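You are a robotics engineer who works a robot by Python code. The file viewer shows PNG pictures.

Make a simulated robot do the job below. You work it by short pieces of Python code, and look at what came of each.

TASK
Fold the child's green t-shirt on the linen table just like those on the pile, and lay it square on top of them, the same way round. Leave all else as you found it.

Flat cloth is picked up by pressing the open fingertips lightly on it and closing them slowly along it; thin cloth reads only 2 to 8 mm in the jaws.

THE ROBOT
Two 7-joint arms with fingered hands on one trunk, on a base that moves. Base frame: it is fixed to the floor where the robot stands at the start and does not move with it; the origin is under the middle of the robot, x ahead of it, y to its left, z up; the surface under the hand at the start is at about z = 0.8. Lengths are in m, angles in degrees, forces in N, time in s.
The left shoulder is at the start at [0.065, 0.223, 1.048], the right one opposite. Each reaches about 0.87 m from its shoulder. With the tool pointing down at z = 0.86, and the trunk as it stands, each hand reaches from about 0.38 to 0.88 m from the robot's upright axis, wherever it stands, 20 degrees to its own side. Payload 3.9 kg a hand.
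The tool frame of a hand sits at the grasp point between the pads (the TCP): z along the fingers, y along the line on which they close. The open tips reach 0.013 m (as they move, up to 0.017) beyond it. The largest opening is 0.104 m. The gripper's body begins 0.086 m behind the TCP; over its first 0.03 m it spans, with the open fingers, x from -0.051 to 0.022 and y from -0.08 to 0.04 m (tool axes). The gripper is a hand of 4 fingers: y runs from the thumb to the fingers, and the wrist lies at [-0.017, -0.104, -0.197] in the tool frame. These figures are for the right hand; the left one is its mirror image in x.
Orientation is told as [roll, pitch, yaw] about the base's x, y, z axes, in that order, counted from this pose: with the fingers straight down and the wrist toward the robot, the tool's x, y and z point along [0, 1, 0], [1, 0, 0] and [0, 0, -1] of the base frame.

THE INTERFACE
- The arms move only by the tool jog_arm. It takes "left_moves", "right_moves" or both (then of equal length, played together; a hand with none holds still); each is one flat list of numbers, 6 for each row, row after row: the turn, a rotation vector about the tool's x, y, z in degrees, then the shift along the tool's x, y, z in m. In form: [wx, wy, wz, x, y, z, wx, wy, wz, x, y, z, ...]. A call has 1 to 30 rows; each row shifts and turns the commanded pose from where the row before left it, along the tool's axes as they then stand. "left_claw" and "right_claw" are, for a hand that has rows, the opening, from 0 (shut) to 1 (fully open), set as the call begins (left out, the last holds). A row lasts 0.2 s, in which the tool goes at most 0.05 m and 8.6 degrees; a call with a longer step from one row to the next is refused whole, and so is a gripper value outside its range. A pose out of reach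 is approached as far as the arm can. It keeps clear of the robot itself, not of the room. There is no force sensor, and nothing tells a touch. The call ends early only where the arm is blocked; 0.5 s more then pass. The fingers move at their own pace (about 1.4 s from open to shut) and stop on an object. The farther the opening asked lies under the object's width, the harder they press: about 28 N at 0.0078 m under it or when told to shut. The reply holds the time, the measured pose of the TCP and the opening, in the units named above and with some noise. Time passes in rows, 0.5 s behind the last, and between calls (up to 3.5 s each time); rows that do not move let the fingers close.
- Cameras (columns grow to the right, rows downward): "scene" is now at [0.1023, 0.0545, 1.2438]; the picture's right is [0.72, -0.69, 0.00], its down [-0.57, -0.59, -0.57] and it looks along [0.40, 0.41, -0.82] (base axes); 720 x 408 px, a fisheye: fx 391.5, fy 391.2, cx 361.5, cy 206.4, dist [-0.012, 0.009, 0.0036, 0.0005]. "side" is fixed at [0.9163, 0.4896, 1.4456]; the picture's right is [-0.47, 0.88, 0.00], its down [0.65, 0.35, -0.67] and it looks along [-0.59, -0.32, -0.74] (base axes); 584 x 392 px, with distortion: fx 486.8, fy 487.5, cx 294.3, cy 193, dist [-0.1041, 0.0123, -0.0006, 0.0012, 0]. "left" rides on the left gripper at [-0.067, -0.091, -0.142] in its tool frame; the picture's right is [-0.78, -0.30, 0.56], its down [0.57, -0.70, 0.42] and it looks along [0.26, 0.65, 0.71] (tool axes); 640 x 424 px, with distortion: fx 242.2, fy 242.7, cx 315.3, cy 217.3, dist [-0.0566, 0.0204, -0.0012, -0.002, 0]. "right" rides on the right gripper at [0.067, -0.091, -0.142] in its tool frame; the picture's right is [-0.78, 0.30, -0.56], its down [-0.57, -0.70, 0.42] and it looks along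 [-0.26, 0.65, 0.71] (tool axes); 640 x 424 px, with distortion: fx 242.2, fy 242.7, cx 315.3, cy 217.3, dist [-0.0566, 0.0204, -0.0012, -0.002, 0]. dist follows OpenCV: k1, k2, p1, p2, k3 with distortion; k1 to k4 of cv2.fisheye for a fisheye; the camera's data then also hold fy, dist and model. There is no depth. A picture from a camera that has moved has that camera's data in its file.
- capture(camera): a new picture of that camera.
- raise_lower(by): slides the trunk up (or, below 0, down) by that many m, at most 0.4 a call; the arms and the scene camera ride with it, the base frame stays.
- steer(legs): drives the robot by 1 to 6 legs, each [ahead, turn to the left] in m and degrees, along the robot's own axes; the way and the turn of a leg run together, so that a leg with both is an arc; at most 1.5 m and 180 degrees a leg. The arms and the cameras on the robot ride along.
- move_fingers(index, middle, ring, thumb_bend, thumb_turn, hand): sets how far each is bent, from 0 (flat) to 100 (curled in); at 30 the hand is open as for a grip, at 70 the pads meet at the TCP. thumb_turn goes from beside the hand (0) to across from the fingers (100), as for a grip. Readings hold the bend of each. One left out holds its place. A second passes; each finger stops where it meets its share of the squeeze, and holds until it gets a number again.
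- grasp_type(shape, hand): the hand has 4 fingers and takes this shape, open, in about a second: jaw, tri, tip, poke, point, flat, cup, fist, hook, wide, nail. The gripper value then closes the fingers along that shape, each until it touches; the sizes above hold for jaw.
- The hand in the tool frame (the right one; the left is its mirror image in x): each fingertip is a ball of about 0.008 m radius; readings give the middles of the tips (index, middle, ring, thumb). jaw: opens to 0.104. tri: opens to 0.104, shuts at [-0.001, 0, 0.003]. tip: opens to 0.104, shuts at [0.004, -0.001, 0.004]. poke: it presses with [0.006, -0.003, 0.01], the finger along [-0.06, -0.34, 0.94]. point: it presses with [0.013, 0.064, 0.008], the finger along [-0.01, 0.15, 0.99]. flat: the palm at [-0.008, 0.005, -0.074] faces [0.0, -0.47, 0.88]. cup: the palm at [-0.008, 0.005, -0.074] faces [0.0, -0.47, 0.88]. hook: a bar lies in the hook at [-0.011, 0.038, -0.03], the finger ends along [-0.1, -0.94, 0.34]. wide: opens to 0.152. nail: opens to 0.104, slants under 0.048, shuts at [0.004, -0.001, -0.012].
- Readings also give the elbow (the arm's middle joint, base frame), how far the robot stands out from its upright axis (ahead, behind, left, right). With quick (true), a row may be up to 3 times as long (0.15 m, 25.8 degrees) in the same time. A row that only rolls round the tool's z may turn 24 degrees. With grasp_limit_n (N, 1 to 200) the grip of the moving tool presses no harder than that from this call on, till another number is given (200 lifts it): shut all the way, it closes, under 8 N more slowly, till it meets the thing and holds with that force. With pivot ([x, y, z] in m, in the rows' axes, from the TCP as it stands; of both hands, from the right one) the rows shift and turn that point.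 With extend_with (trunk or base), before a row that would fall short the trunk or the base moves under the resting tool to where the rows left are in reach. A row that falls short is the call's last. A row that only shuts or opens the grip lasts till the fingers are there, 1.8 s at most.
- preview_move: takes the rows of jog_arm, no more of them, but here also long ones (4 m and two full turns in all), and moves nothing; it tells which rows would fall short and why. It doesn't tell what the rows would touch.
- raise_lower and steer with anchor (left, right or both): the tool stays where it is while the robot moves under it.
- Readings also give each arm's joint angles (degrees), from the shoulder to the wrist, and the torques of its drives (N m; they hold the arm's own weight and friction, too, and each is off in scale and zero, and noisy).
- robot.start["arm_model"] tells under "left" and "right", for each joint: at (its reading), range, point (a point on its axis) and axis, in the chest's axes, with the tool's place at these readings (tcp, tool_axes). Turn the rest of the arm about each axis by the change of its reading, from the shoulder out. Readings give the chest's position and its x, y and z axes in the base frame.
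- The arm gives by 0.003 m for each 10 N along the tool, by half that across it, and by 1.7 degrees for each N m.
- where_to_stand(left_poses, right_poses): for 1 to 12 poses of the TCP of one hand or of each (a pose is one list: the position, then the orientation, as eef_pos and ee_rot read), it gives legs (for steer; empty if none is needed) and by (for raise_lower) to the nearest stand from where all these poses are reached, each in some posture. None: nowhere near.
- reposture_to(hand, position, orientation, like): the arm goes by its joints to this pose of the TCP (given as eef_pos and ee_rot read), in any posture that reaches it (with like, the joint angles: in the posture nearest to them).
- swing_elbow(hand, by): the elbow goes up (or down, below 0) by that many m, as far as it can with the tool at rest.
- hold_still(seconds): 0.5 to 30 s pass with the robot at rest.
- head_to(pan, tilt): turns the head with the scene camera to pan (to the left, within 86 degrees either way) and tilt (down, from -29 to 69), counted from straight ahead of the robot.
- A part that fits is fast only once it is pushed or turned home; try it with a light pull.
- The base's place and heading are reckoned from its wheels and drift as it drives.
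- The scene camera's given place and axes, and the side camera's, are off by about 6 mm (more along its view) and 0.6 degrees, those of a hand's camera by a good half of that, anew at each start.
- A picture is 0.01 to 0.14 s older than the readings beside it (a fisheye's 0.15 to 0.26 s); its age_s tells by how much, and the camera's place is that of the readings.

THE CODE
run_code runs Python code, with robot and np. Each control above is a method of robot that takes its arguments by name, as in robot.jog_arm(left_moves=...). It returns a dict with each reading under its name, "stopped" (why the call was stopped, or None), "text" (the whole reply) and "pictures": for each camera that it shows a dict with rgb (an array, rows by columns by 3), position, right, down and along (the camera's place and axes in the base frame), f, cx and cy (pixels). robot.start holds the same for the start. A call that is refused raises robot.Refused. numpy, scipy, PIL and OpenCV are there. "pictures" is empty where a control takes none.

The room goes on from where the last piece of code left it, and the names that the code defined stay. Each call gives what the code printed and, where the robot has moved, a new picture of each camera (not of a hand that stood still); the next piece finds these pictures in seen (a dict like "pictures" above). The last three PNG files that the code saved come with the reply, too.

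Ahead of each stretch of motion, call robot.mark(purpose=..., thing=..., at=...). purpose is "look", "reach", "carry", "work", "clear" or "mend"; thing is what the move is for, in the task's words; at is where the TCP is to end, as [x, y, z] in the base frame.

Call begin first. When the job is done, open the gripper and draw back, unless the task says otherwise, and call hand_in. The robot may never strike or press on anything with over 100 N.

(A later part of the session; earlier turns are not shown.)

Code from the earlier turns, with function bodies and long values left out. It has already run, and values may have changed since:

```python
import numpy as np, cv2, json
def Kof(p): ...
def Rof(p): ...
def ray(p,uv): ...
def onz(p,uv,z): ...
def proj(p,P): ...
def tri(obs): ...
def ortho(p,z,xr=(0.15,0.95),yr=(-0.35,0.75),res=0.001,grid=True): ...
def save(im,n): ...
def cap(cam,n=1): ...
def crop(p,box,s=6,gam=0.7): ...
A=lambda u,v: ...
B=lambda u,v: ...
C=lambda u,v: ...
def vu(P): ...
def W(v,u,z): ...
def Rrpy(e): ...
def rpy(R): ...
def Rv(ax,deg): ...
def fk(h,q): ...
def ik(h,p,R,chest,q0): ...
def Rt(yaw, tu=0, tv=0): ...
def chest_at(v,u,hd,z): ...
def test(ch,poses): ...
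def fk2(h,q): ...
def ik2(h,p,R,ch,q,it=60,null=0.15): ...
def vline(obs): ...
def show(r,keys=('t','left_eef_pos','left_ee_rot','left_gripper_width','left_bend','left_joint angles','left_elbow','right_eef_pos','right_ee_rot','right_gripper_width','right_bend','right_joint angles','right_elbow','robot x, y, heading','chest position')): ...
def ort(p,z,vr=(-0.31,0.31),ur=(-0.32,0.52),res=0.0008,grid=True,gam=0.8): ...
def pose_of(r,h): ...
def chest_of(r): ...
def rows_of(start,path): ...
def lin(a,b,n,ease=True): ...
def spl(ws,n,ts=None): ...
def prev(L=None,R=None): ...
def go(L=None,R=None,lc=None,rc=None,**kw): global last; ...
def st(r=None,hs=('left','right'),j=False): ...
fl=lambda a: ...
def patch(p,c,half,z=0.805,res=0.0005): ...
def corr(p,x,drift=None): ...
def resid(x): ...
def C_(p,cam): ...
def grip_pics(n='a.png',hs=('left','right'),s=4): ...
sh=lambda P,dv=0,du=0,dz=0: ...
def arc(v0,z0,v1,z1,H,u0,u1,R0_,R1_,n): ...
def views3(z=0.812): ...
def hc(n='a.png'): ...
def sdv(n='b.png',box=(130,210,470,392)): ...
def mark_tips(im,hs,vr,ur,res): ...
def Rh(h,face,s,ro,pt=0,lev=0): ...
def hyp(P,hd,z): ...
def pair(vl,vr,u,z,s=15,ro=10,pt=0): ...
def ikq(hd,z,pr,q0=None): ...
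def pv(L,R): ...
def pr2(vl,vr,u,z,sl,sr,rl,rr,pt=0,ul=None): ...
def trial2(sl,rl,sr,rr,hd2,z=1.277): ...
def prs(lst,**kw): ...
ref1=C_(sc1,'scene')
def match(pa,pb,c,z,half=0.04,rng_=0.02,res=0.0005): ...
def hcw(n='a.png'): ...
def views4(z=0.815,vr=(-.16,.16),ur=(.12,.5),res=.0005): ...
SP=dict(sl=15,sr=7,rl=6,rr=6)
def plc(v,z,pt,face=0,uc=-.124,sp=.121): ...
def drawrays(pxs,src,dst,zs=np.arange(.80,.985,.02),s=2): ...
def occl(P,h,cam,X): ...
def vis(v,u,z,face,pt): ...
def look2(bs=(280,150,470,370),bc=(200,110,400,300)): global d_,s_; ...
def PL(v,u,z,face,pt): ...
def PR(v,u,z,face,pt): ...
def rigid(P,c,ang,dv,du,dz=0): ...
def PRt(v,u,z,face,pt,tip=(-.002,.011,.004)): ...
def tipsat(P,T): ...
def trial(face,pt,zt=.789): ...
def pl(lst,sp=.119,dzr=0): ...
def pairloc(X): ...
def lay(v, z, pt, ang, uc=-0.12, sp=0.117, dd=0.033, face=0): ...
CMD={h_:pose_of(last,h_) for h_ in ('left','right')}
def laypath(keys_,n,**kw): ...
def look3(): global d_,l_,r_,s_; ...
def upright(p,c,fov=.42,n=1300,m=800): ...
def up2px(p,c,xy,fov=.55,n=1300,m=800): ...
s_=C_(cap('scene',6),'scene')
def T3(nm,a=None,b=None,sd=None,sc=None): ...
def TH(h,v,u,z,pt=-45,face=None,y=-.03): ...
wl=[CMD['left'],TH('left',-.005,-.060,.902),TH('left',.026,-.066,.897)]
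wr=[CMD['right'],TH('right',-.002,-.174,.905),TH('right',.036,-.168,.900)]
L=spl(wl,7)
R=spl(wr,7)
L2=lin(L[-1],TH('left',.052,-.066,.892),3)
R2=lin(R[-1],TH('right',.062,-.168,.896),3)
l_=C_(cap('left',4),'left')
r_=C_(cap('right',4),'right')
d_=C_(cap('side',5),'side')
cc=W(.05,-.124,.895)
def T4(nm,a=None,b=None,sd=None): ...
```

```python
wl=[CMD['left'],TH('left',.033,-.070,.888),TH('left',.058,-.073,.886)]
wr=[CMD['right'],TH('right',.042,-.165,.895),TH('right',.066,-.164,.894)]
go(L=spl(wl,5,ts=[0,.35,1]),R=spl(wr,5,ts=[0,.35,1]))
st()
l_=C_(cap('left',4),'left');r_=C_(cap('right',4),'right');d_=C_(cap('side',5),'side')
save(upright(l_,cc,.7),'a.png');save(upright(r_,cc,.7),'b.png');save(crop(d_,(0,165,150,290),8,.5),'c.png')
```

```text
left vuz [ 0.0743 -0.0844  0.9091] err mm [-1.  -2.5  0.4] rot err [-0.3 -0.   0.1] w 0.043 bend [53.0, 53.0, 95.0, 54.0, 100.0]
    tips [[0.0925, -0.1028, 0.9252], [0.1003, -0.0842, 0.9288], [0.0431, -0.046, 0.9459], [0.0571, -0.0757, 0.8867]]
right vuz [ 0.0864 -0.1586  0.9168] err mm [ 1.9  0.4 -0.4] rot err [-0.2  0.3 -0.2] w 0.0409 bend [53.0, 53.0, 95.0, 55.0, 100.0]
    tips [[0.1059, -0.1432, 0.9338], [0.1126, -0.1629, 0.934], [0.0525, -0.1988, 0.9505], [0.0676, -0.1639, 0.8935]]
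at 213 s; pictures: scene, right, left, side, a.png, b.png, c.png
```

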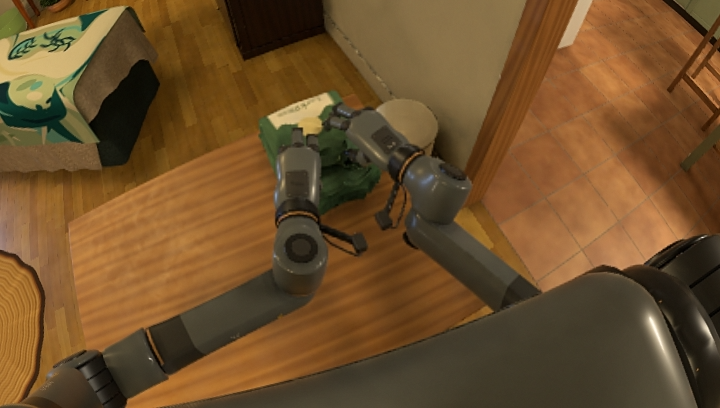

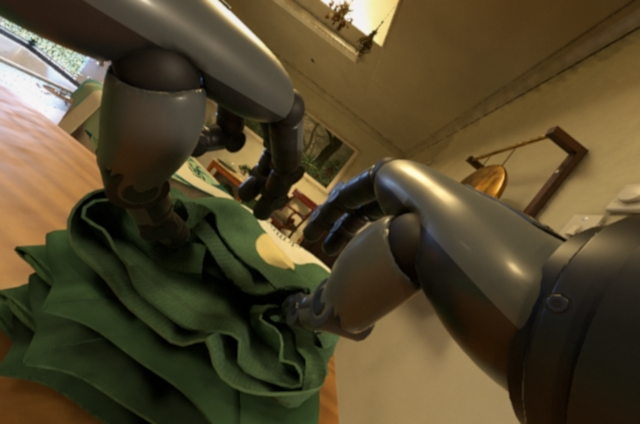

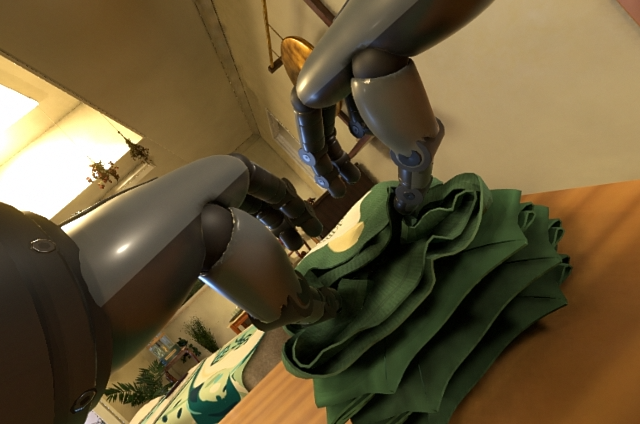

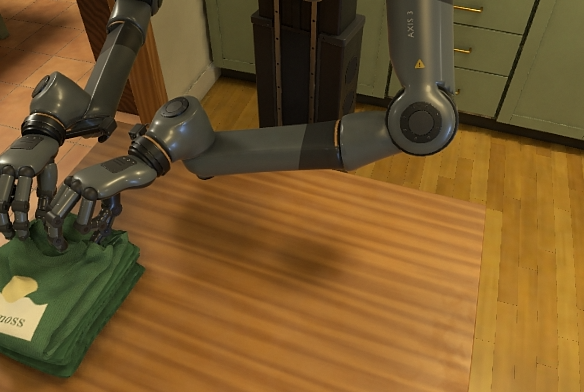

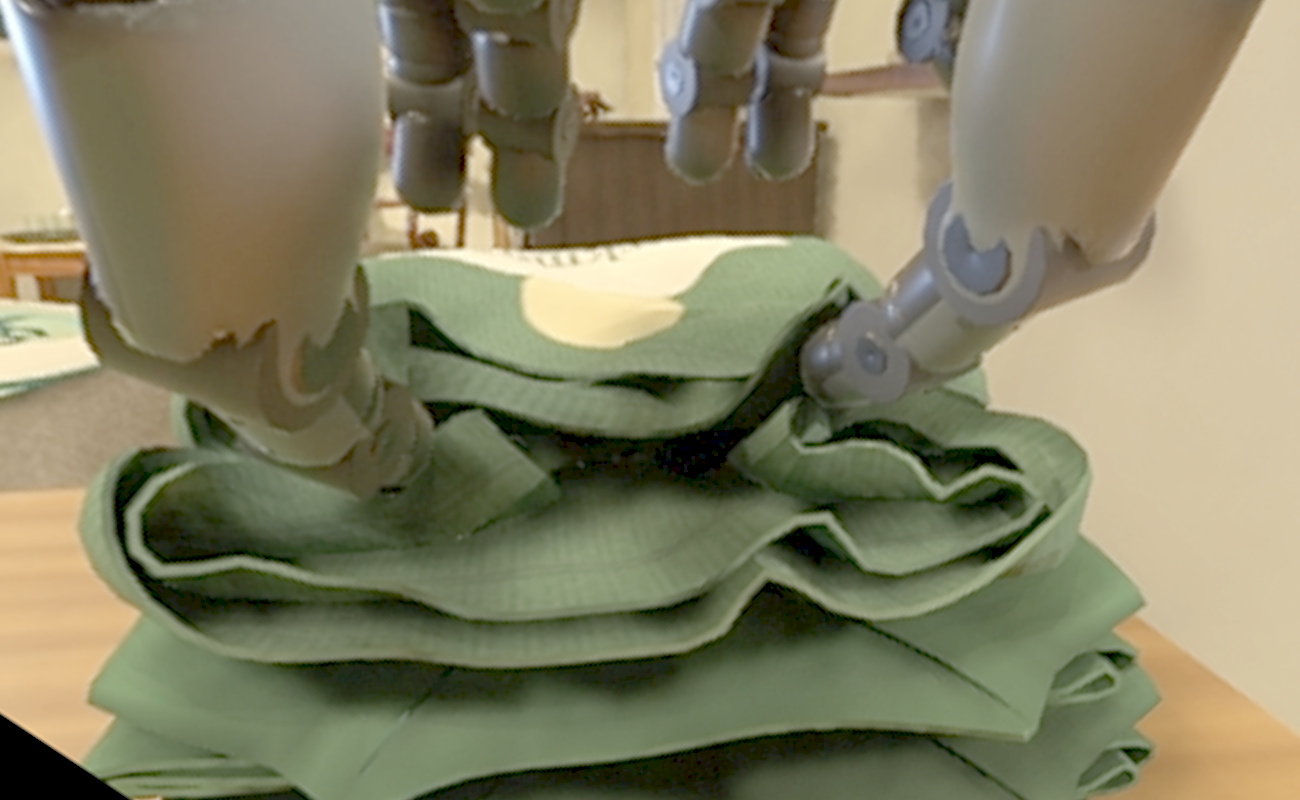

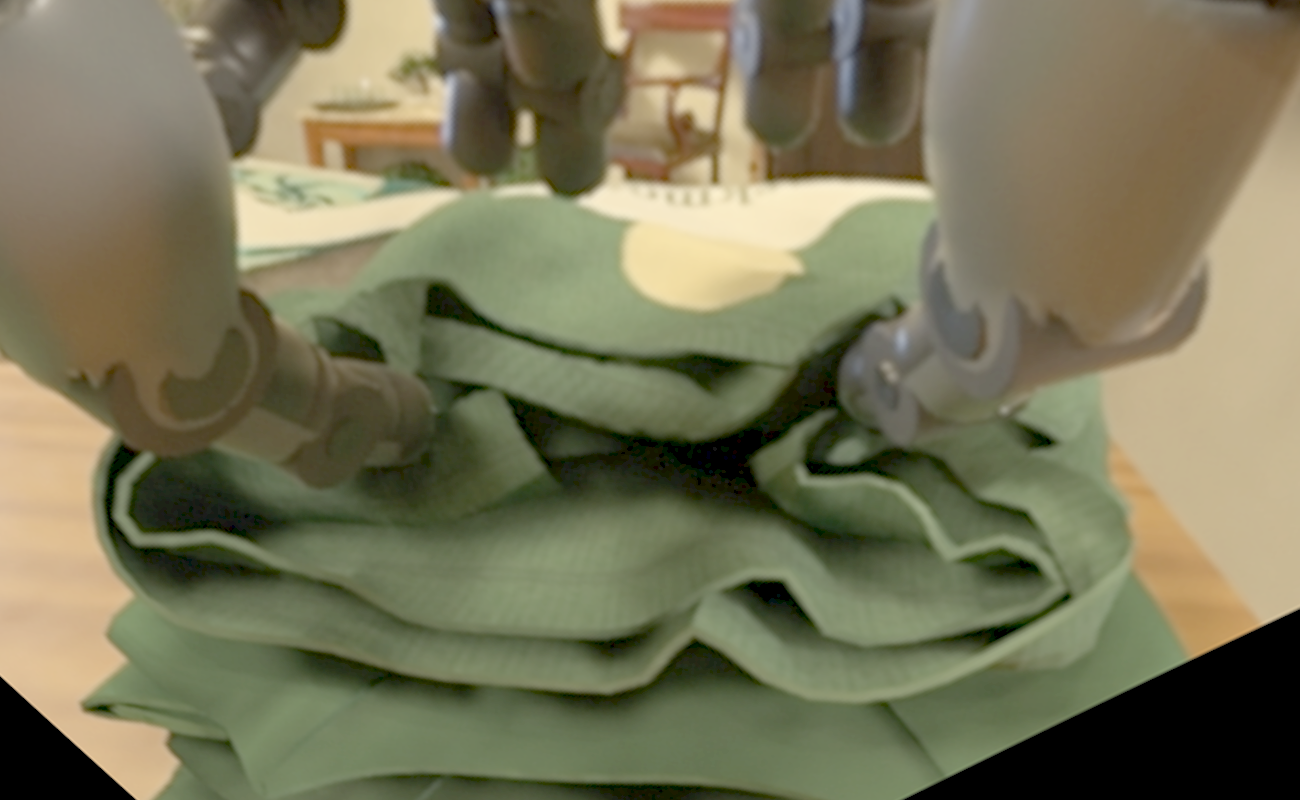

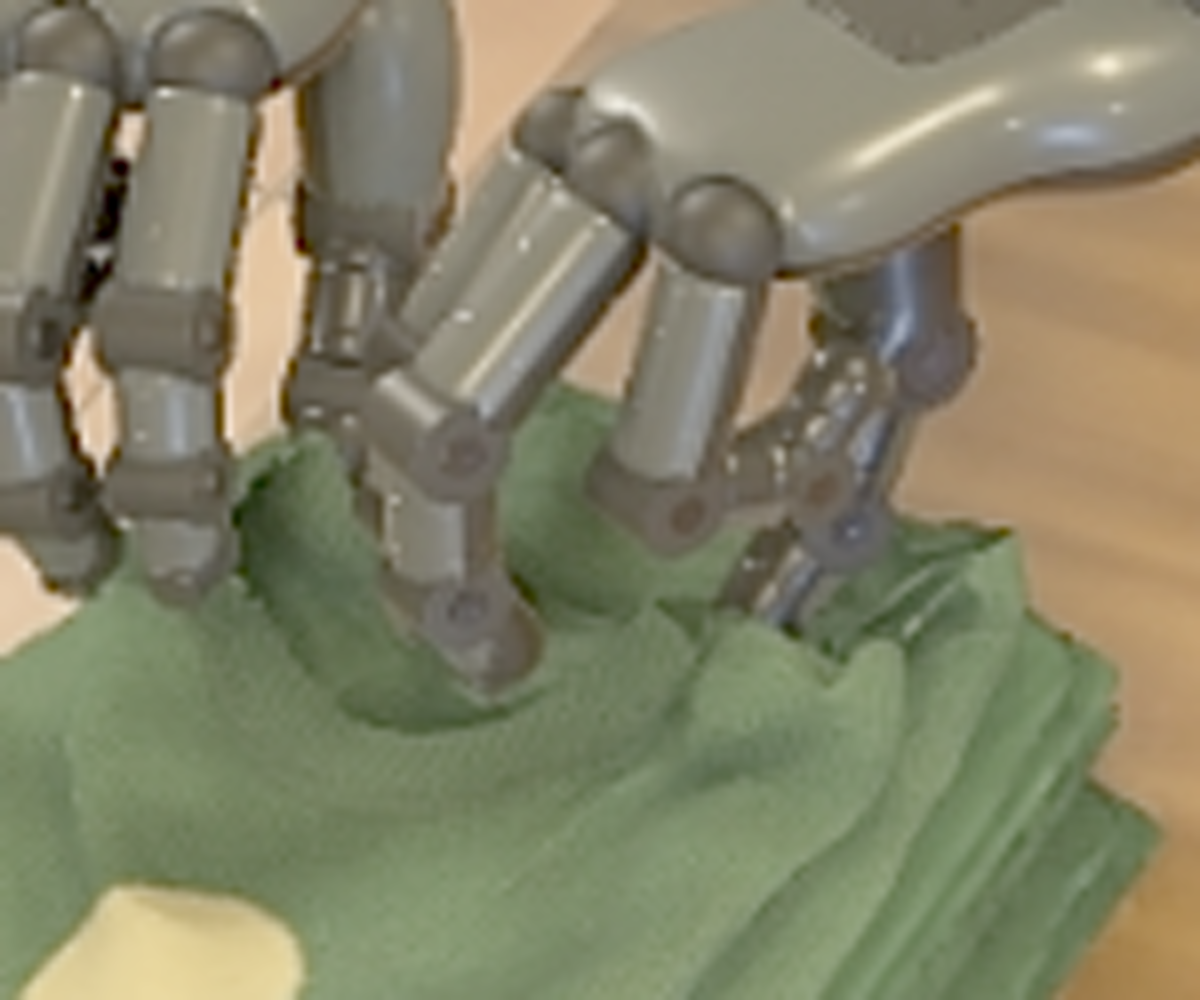

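```python
import inspect
print(CMD)
look3()
cc=W(.05,-.124,.895)
save(np.hstack([upright(l_,cc,.7),upright(r_,cc,.7)]),'c.png')
```

```text
{'left': (array([0.70710016, 0.03542801, 0.90865747]), array([[ 0.18146972,  0.70085604,  0.68983299],
       [ 0.97743731, -0.20565617, -0.04818544],
       [ 0.10809735,  0.6830127 , -0.72236321]])), 'right': (array([ 0.72830219, -0.03875534,  0.91719181]), array([[-0.41601723,  0.64427382,  0.64174832],
       [ 0.9092803 ,  0.30387055,  0.28438007],
       [-0.01178978,  0.70183611, -0.71224088]]))}
at 213 s; pictures: a.png, b.png
```

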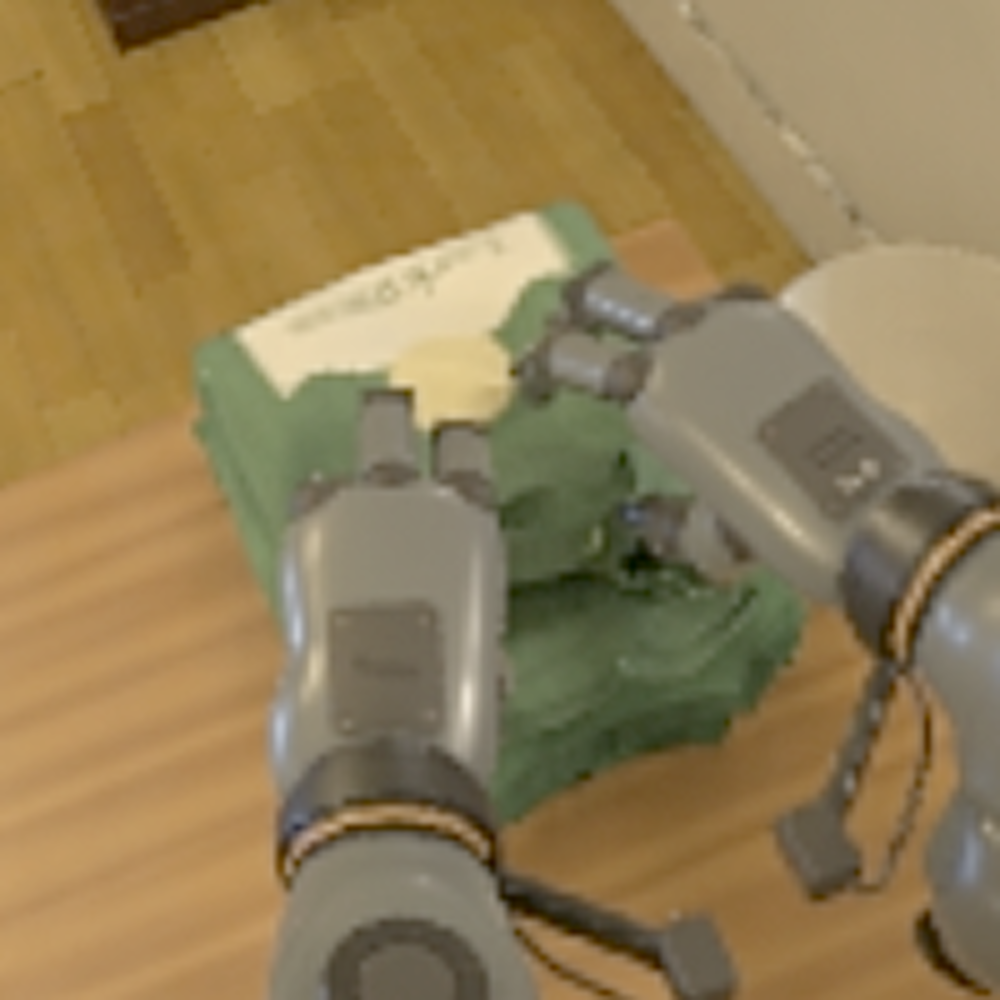

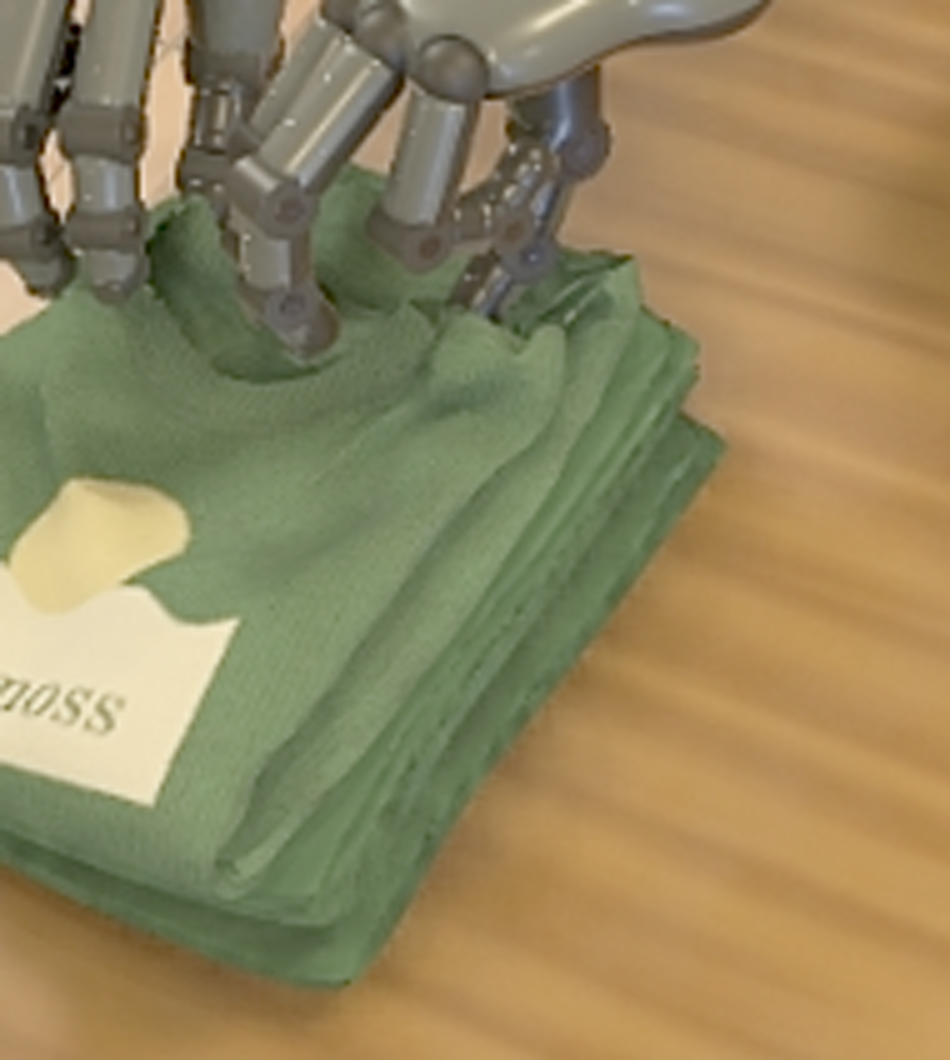

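```python
cc=W(.06,-.124,.895)
save(upright(l_,cc,.6),'d.png');save(upright(r_,cc,.6),'e.png')
st()
```

```text
left vuz [ 0.0743 -0.0844  0.9091] err mm [-1.  -2.5  0.4] rot err [-0.3 -0.   0.1] w 0.043 bend [53.0, 53.0, 95.0, 54.0, 100.0]
    tips [[0.0925, -0.1028, 0.9252], [0.1003, -0.0842, 0.9288], [0.0431, -0.046, 0.9459], [0.0571, -0.0757, 0.8867]]
right vuz [ 0.0864 -0.1586  0.9168] err mm [ 1.9  0.4 -0.4] rot err [-0.2  0.3 -0.2] w 0.0409 bend [53.0, 53.0, 95.0, 55.0, 100.0]
    tips [[0.1059, -0.1432, 0.9338], [0.1126, -0.1629, 0.934], [0.0525, -0.1988, 0.9505], [0.0676, -0.1639, 0.8935]]
at 213 s; pictures: d.png, e.png
```

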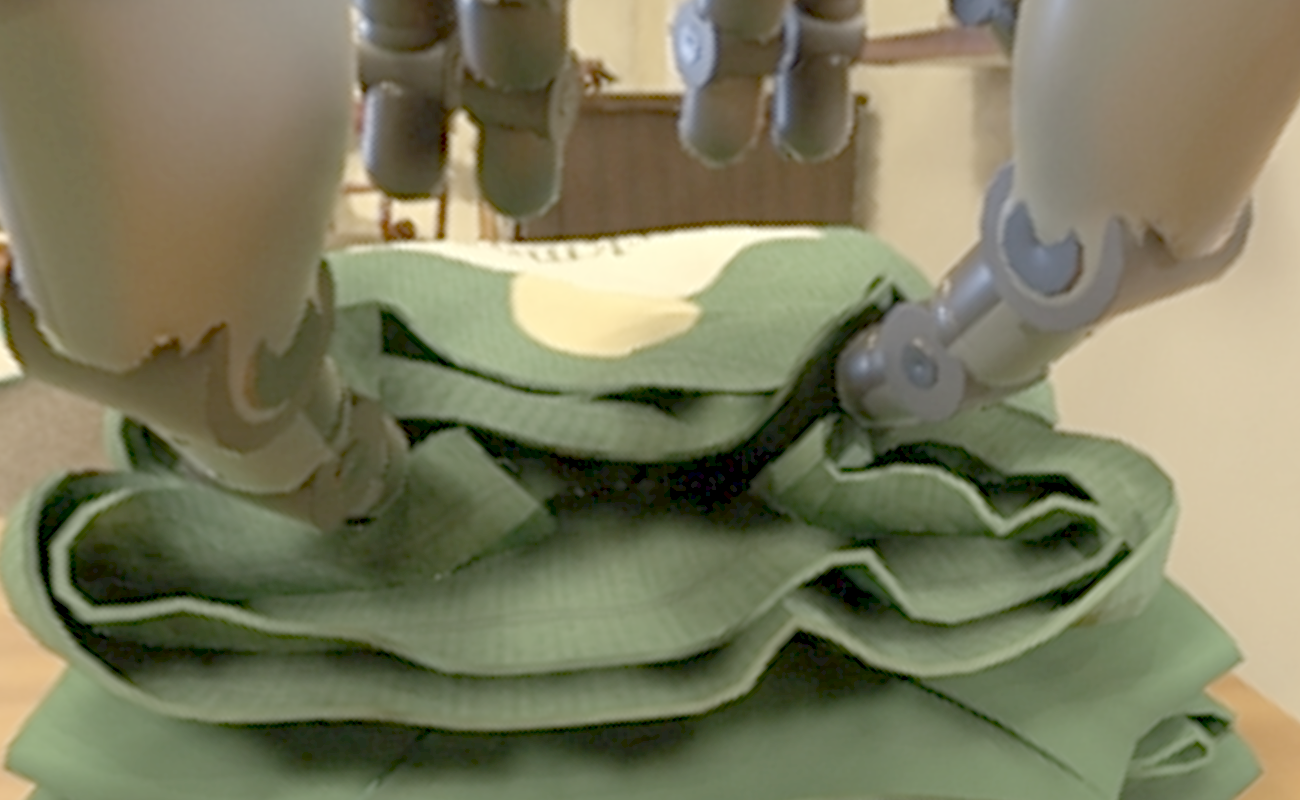

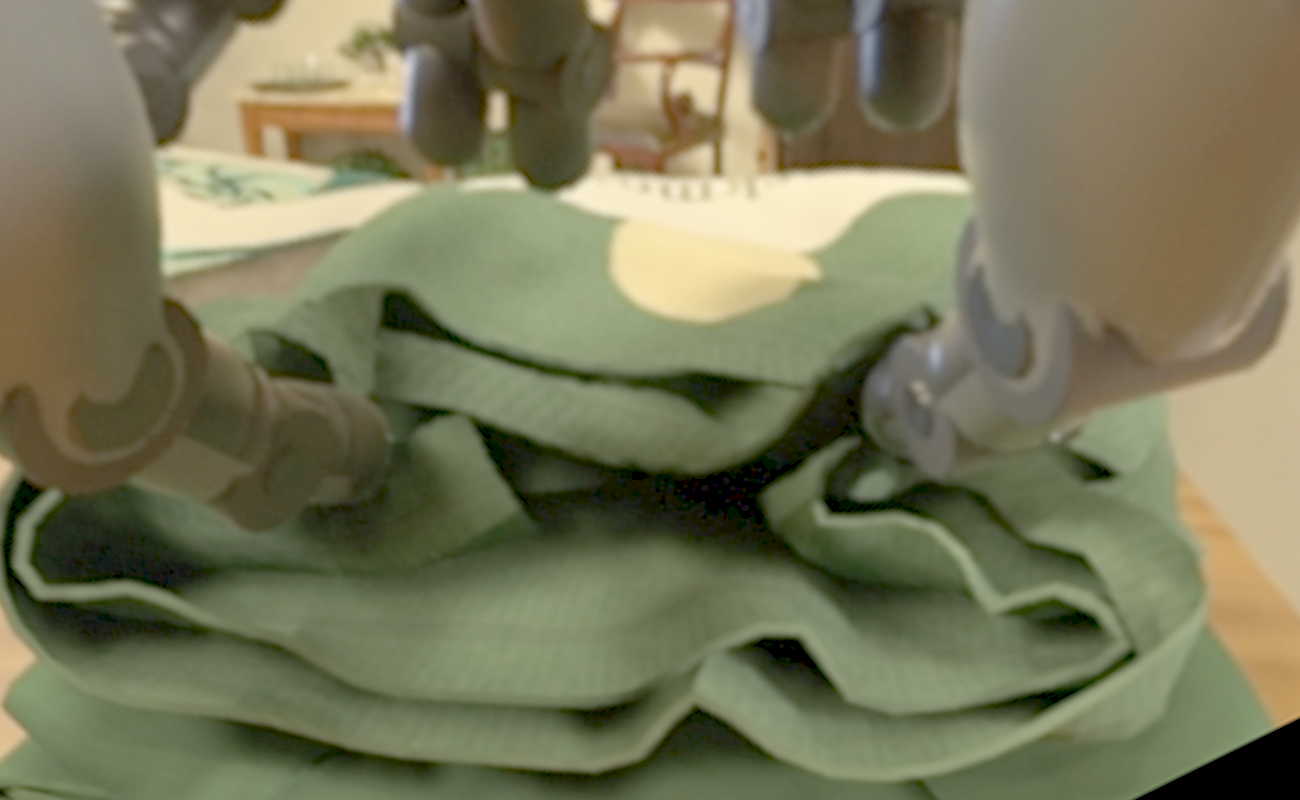

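```python
L1=TH('left',.063,-.073,.892,y=-.009);R1=TH('right',.072,-.164,.899,y=-.009)
robot.mark(purpose='work',thing="child's green t-shirt: pinch the shoulders to even the halves",at=fl(L1[0]))
go(L=lin(CMD['left'],L1,4,ease=False)+[L1]*2,R=lin(CMD['right'],R1,4,ease=False)+[R1]*2,lc=0,rc=0)
st();look3()
save(np.vstack([upright(l_,cc,.6,1100,600),upright(r_,cc,.6,1100,600)]),'c.png')
```

```text
left vuz [ 0.0665 -0.0769  0.9024] err mm [-0.1 -1.6  2.1] rot err [-0.3  0.1  0.1] w 0.0002 bend [70.0, 70.0, 95.0, 68.0, 100.0]
    tips [[0.0697, -0.0859, 0.9012], [0.0774, -0.0695, 0.9057], [0.0352, -0.0387, 0.9392], [0.0597, -0.0738, 0.8913]]
right vuz [ 0.0779 -0.1644  0.9094] err mm [ 2.  -1.3  1.9] rot err [-0.2  0.3 -0.2] w 0.0 bend [70.0, 71.0, 95.0, 70.0, 100.0]
    tips [[0.0798, -0.1555, 0.9082], [0.0863, -0.1737, 0.9086], [0.044, -0.2045, 0.9431], [0.0728, -0.1662, 0.8978]]
at 215 s; pictures: scene, right, left, side, a.png, b.png, c.png
```

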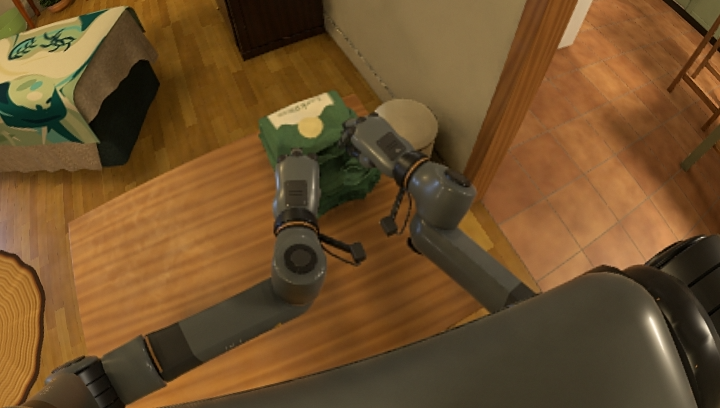

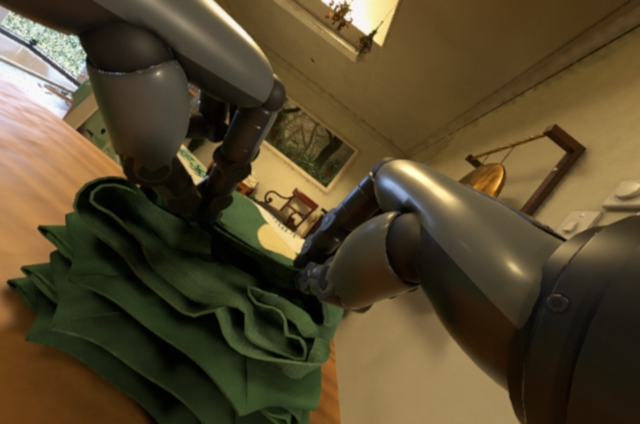

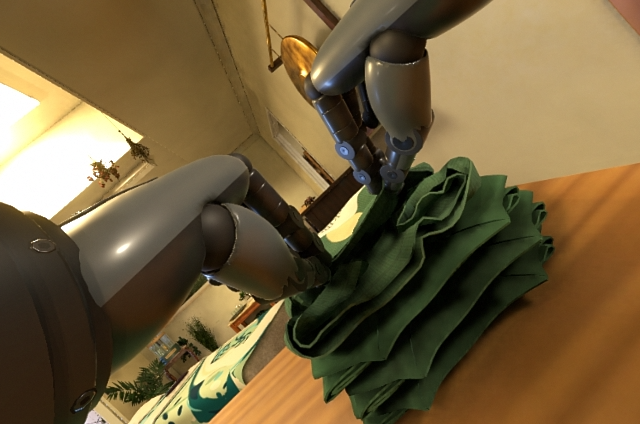

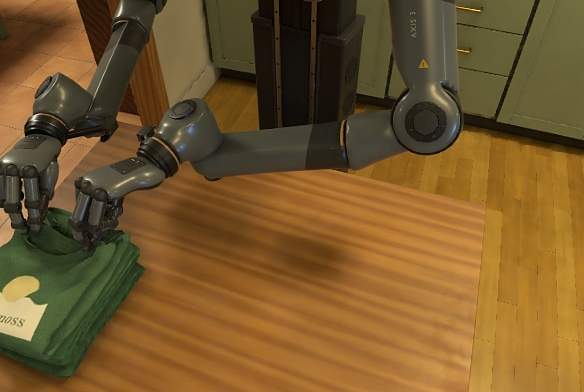

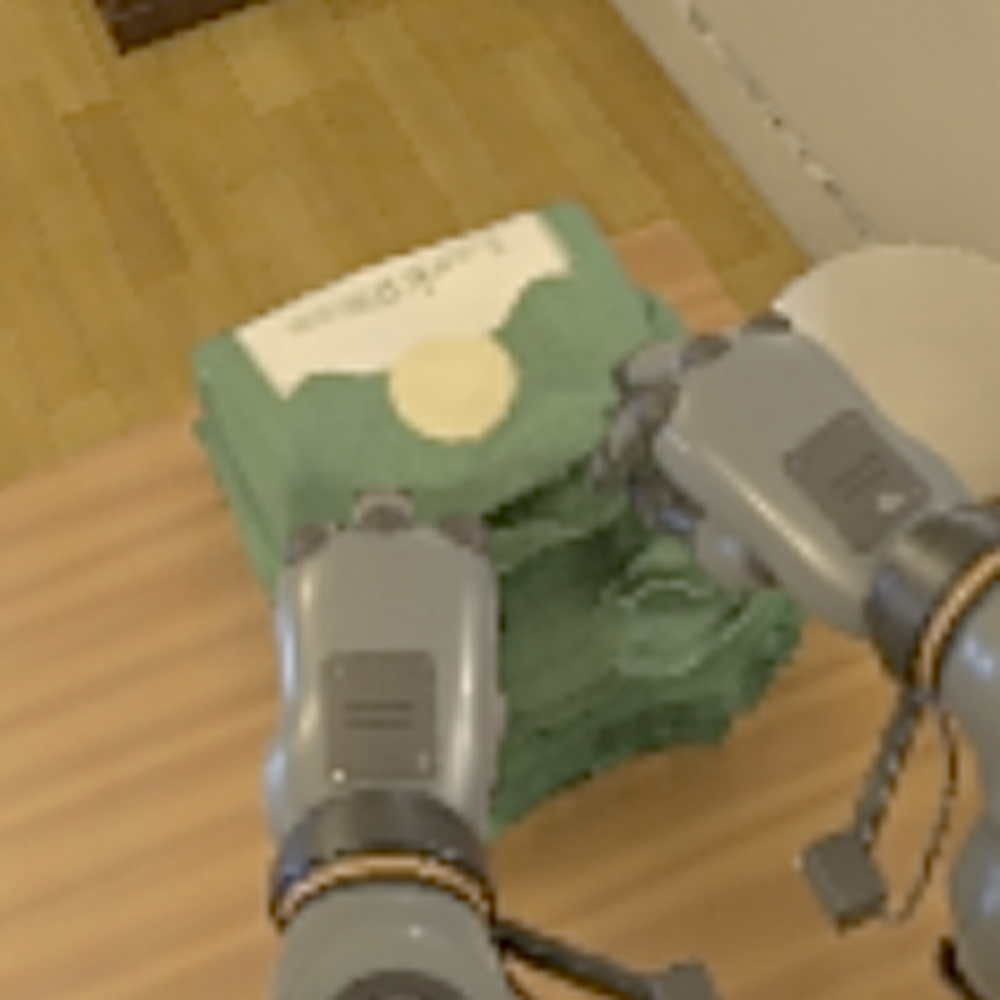

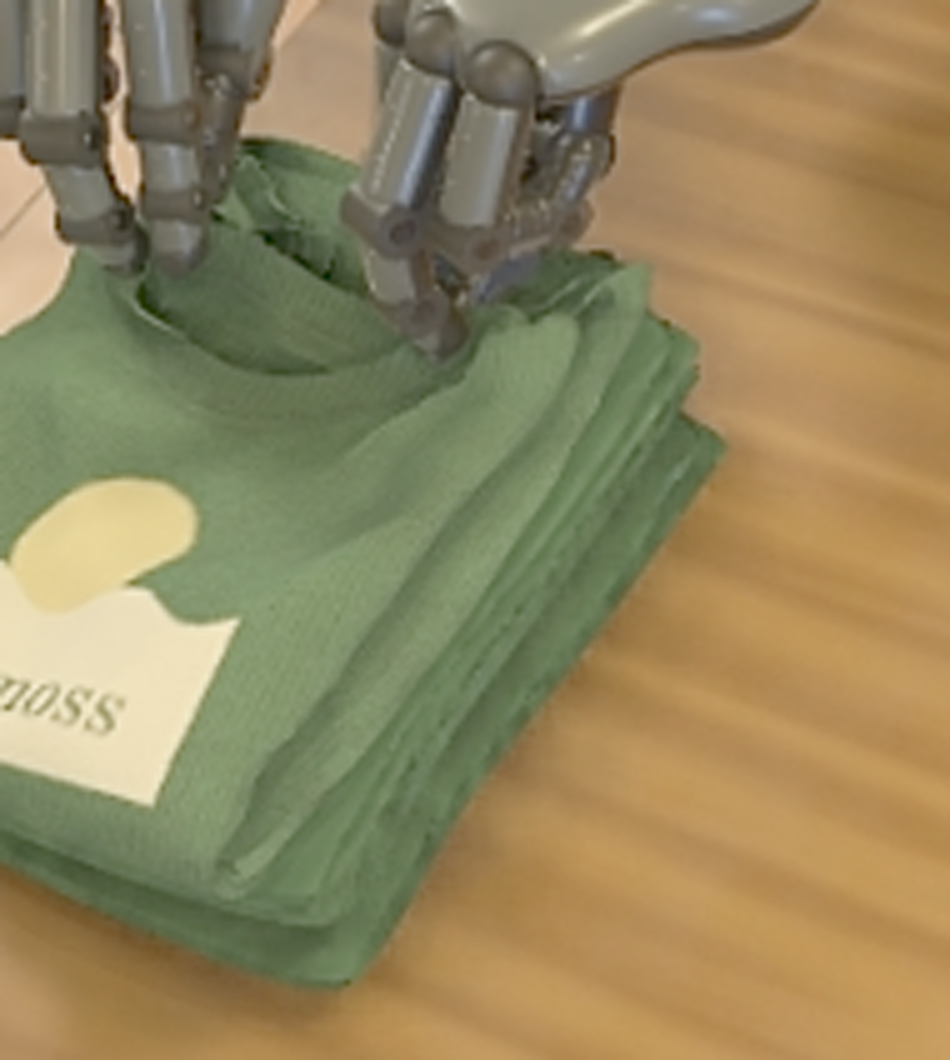

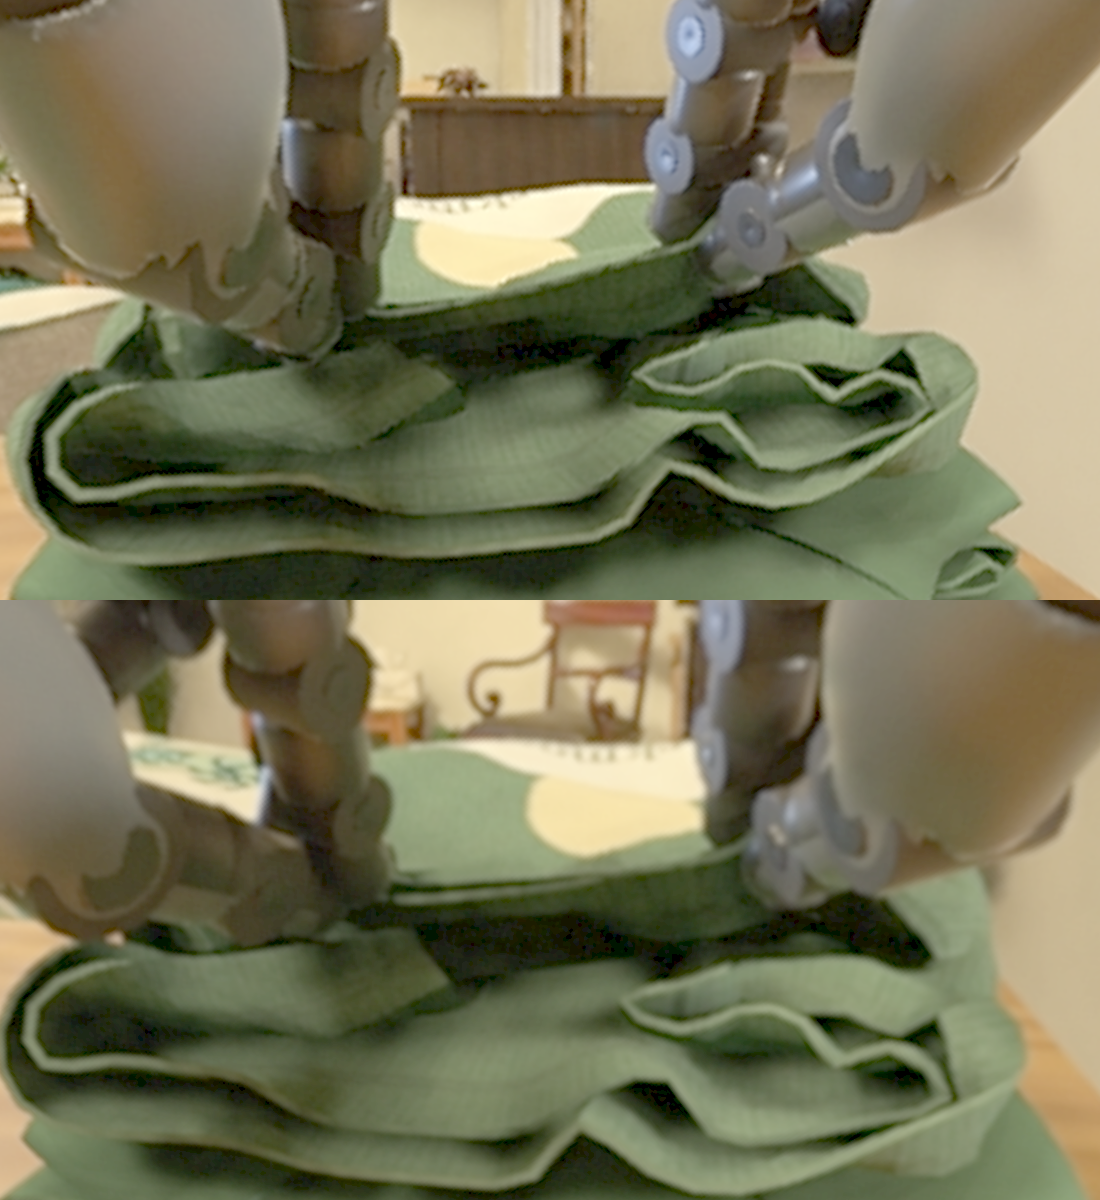

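```python
L2=TH('left',.036,-.072,.909,y=-.009);R2=TH('right',.042,-.167,.914,y=-.009)
robot.mark(purpose='work',thing="child's green t-shirt: draw the shoulders level with the hem",at=fl(TH('left',.012,-.071,.9,y=-.009)[0]))
go(L=spl([CMD['left'],sh(L1,-.008,0,.012),L2],5),R=spl([CMD['right'],sh(R1,-.008,0,.011),R2],5))
st();look3()
save(np.vstack([upright(l_,cc,.6,1100,600),upright(r_,cc,.6,1100,600)]),'c.png')
```

```text
left vuz [ 0.0399 -0.0746  0.9207] err mm [ 0.1 -0.2  3.4] rot err [-0.3 -0.   0.1] w 0.0002 bend [71.0, 71.0, 100.0, 70.0, 100.0]
    tips [[0.0387, -0.0813, 0.9175], [0.0492, -0.0659, 0.9215], [0.0031, -0.0347, 0.9669], [0.0373, -0.0729, 0.9135]]
right vuz [ 0.0473 -0.1682  0.9236] err mm [ 1.5 -2.2  1.1] rot err [-0.3  0.3 -0.2] w 0.0 bend [71.0, 71.0, 100.0, 70.0, 100.0]
    tips [[0.0473, -0.1607, 0.9217], [0.0543, -0.1772, 0.9226], [0.0088, -0.2093, 0.9668], [0.0435, -0.1707, 0.9146]]
at 217 s; pictures: scene, right, left, side, a.png, b.png, c.png
```

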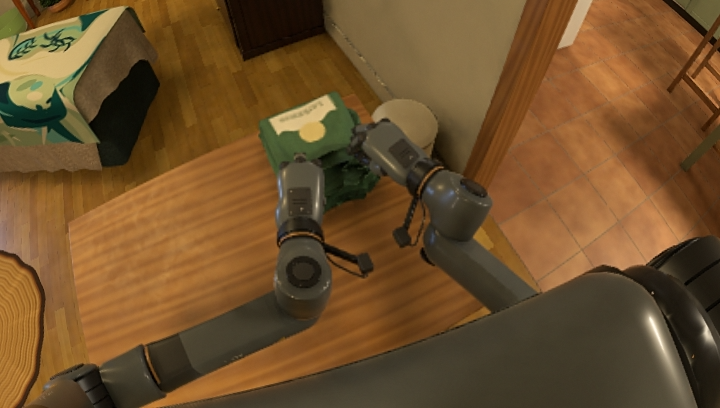

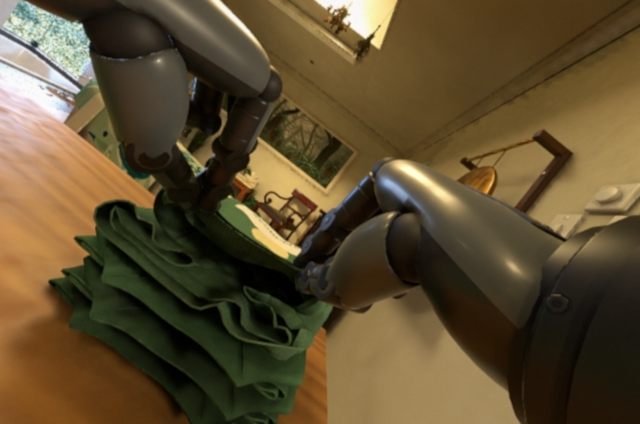

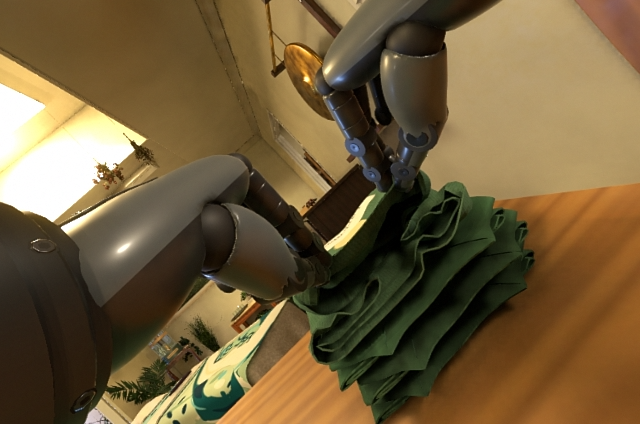

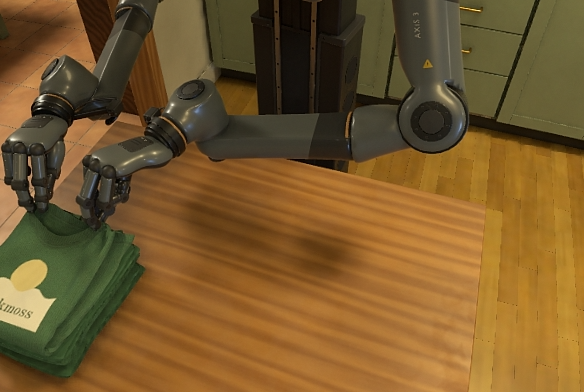

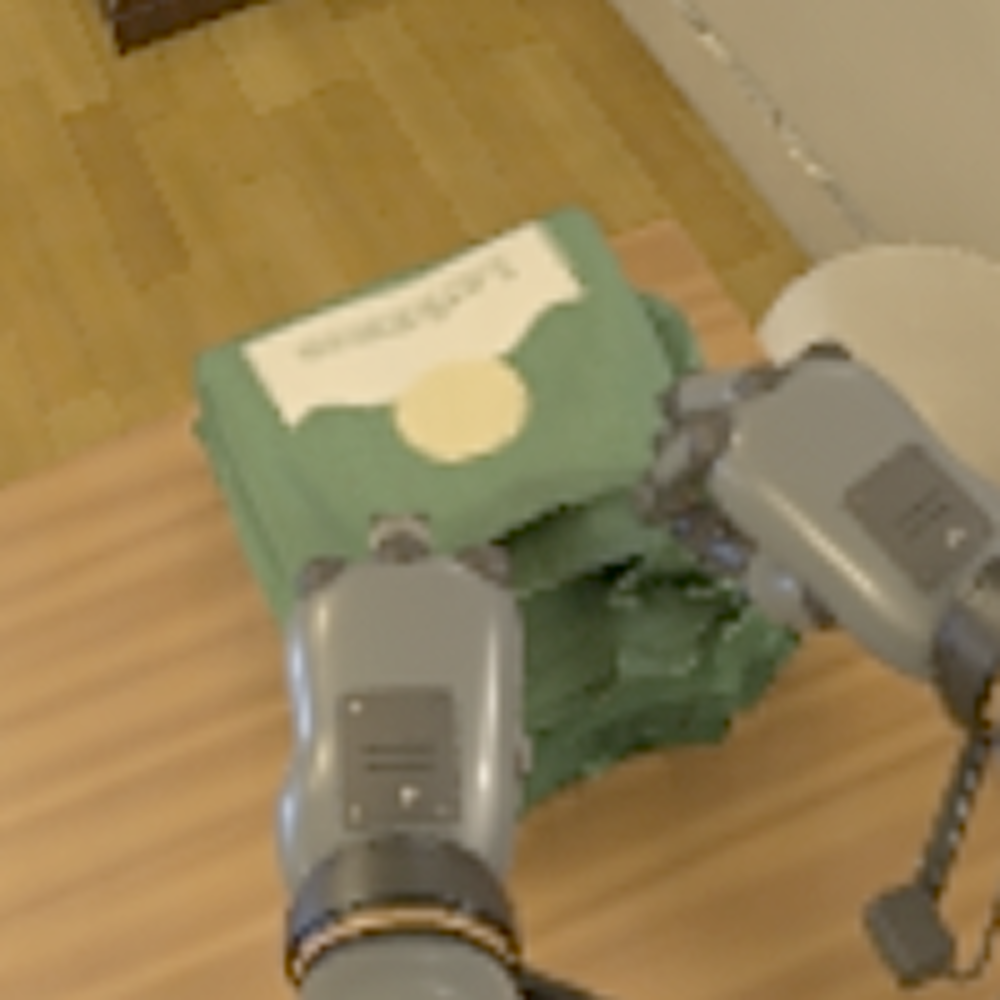

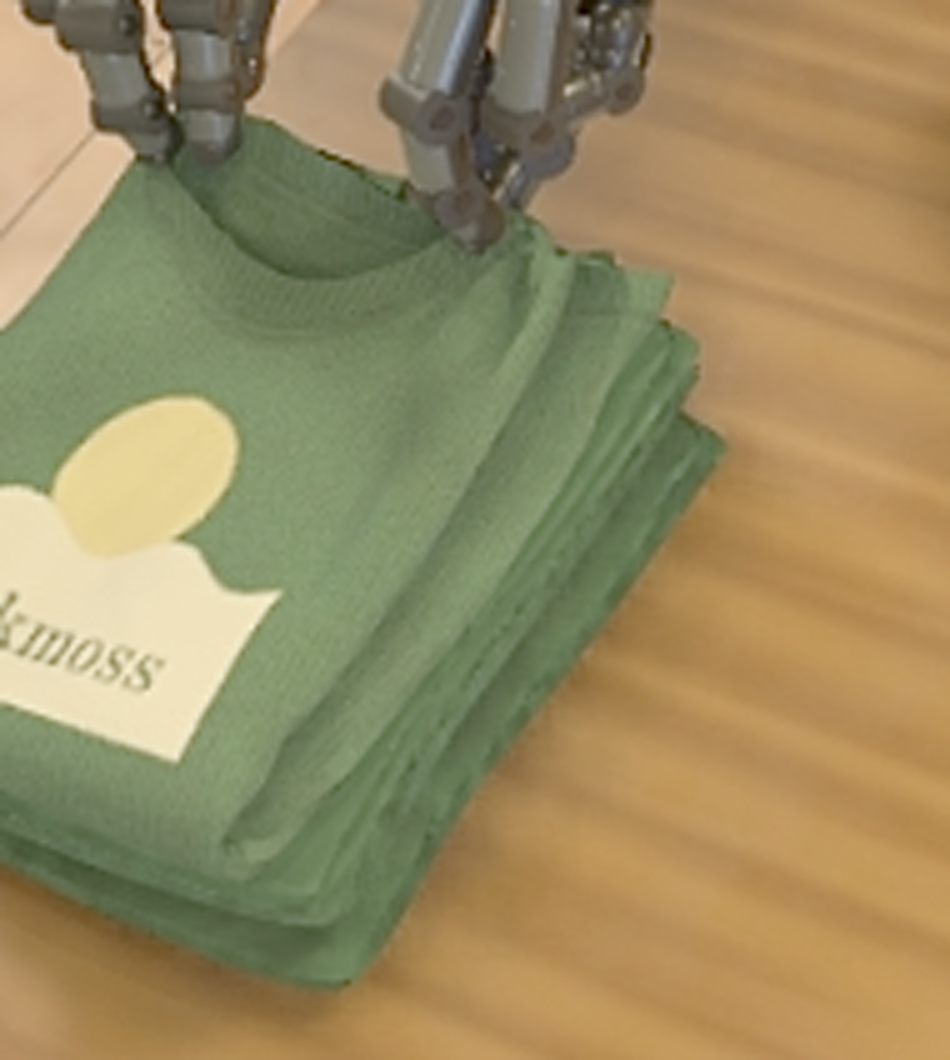

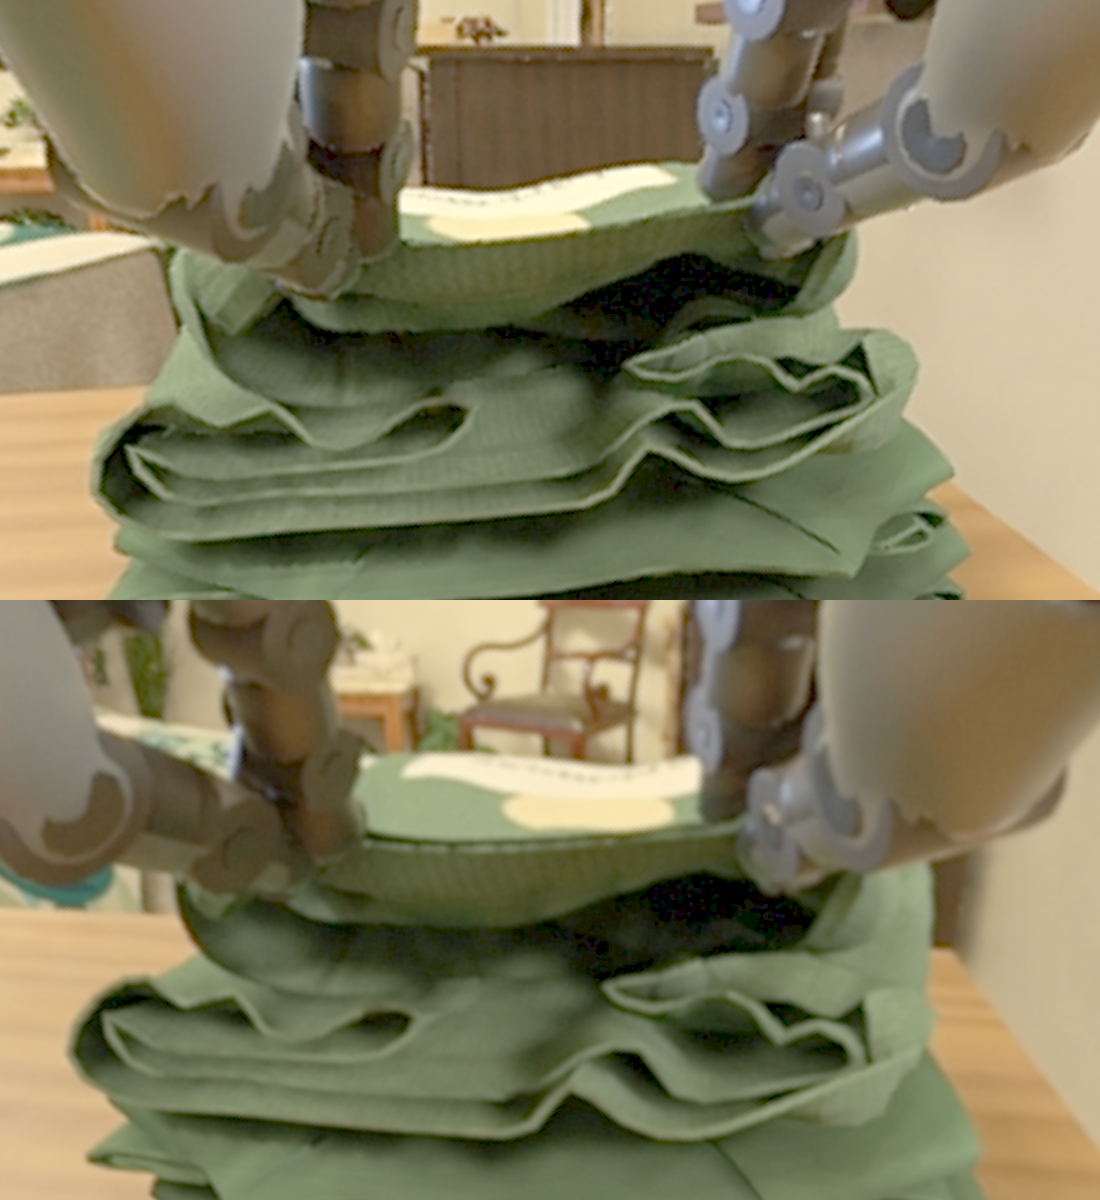

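```python
save(np.hstack([ort(ref1,.856,vr=(-.05,.28),ur=(-.27,.02),res=.0006)]+[ort(p_,.895,vr=(-.05,.28),ur=(-.27,.02),res=.0006) for p_ in (s_,d_)]),'c.png')
```

```text
at 217 s; pictures: c.png
```

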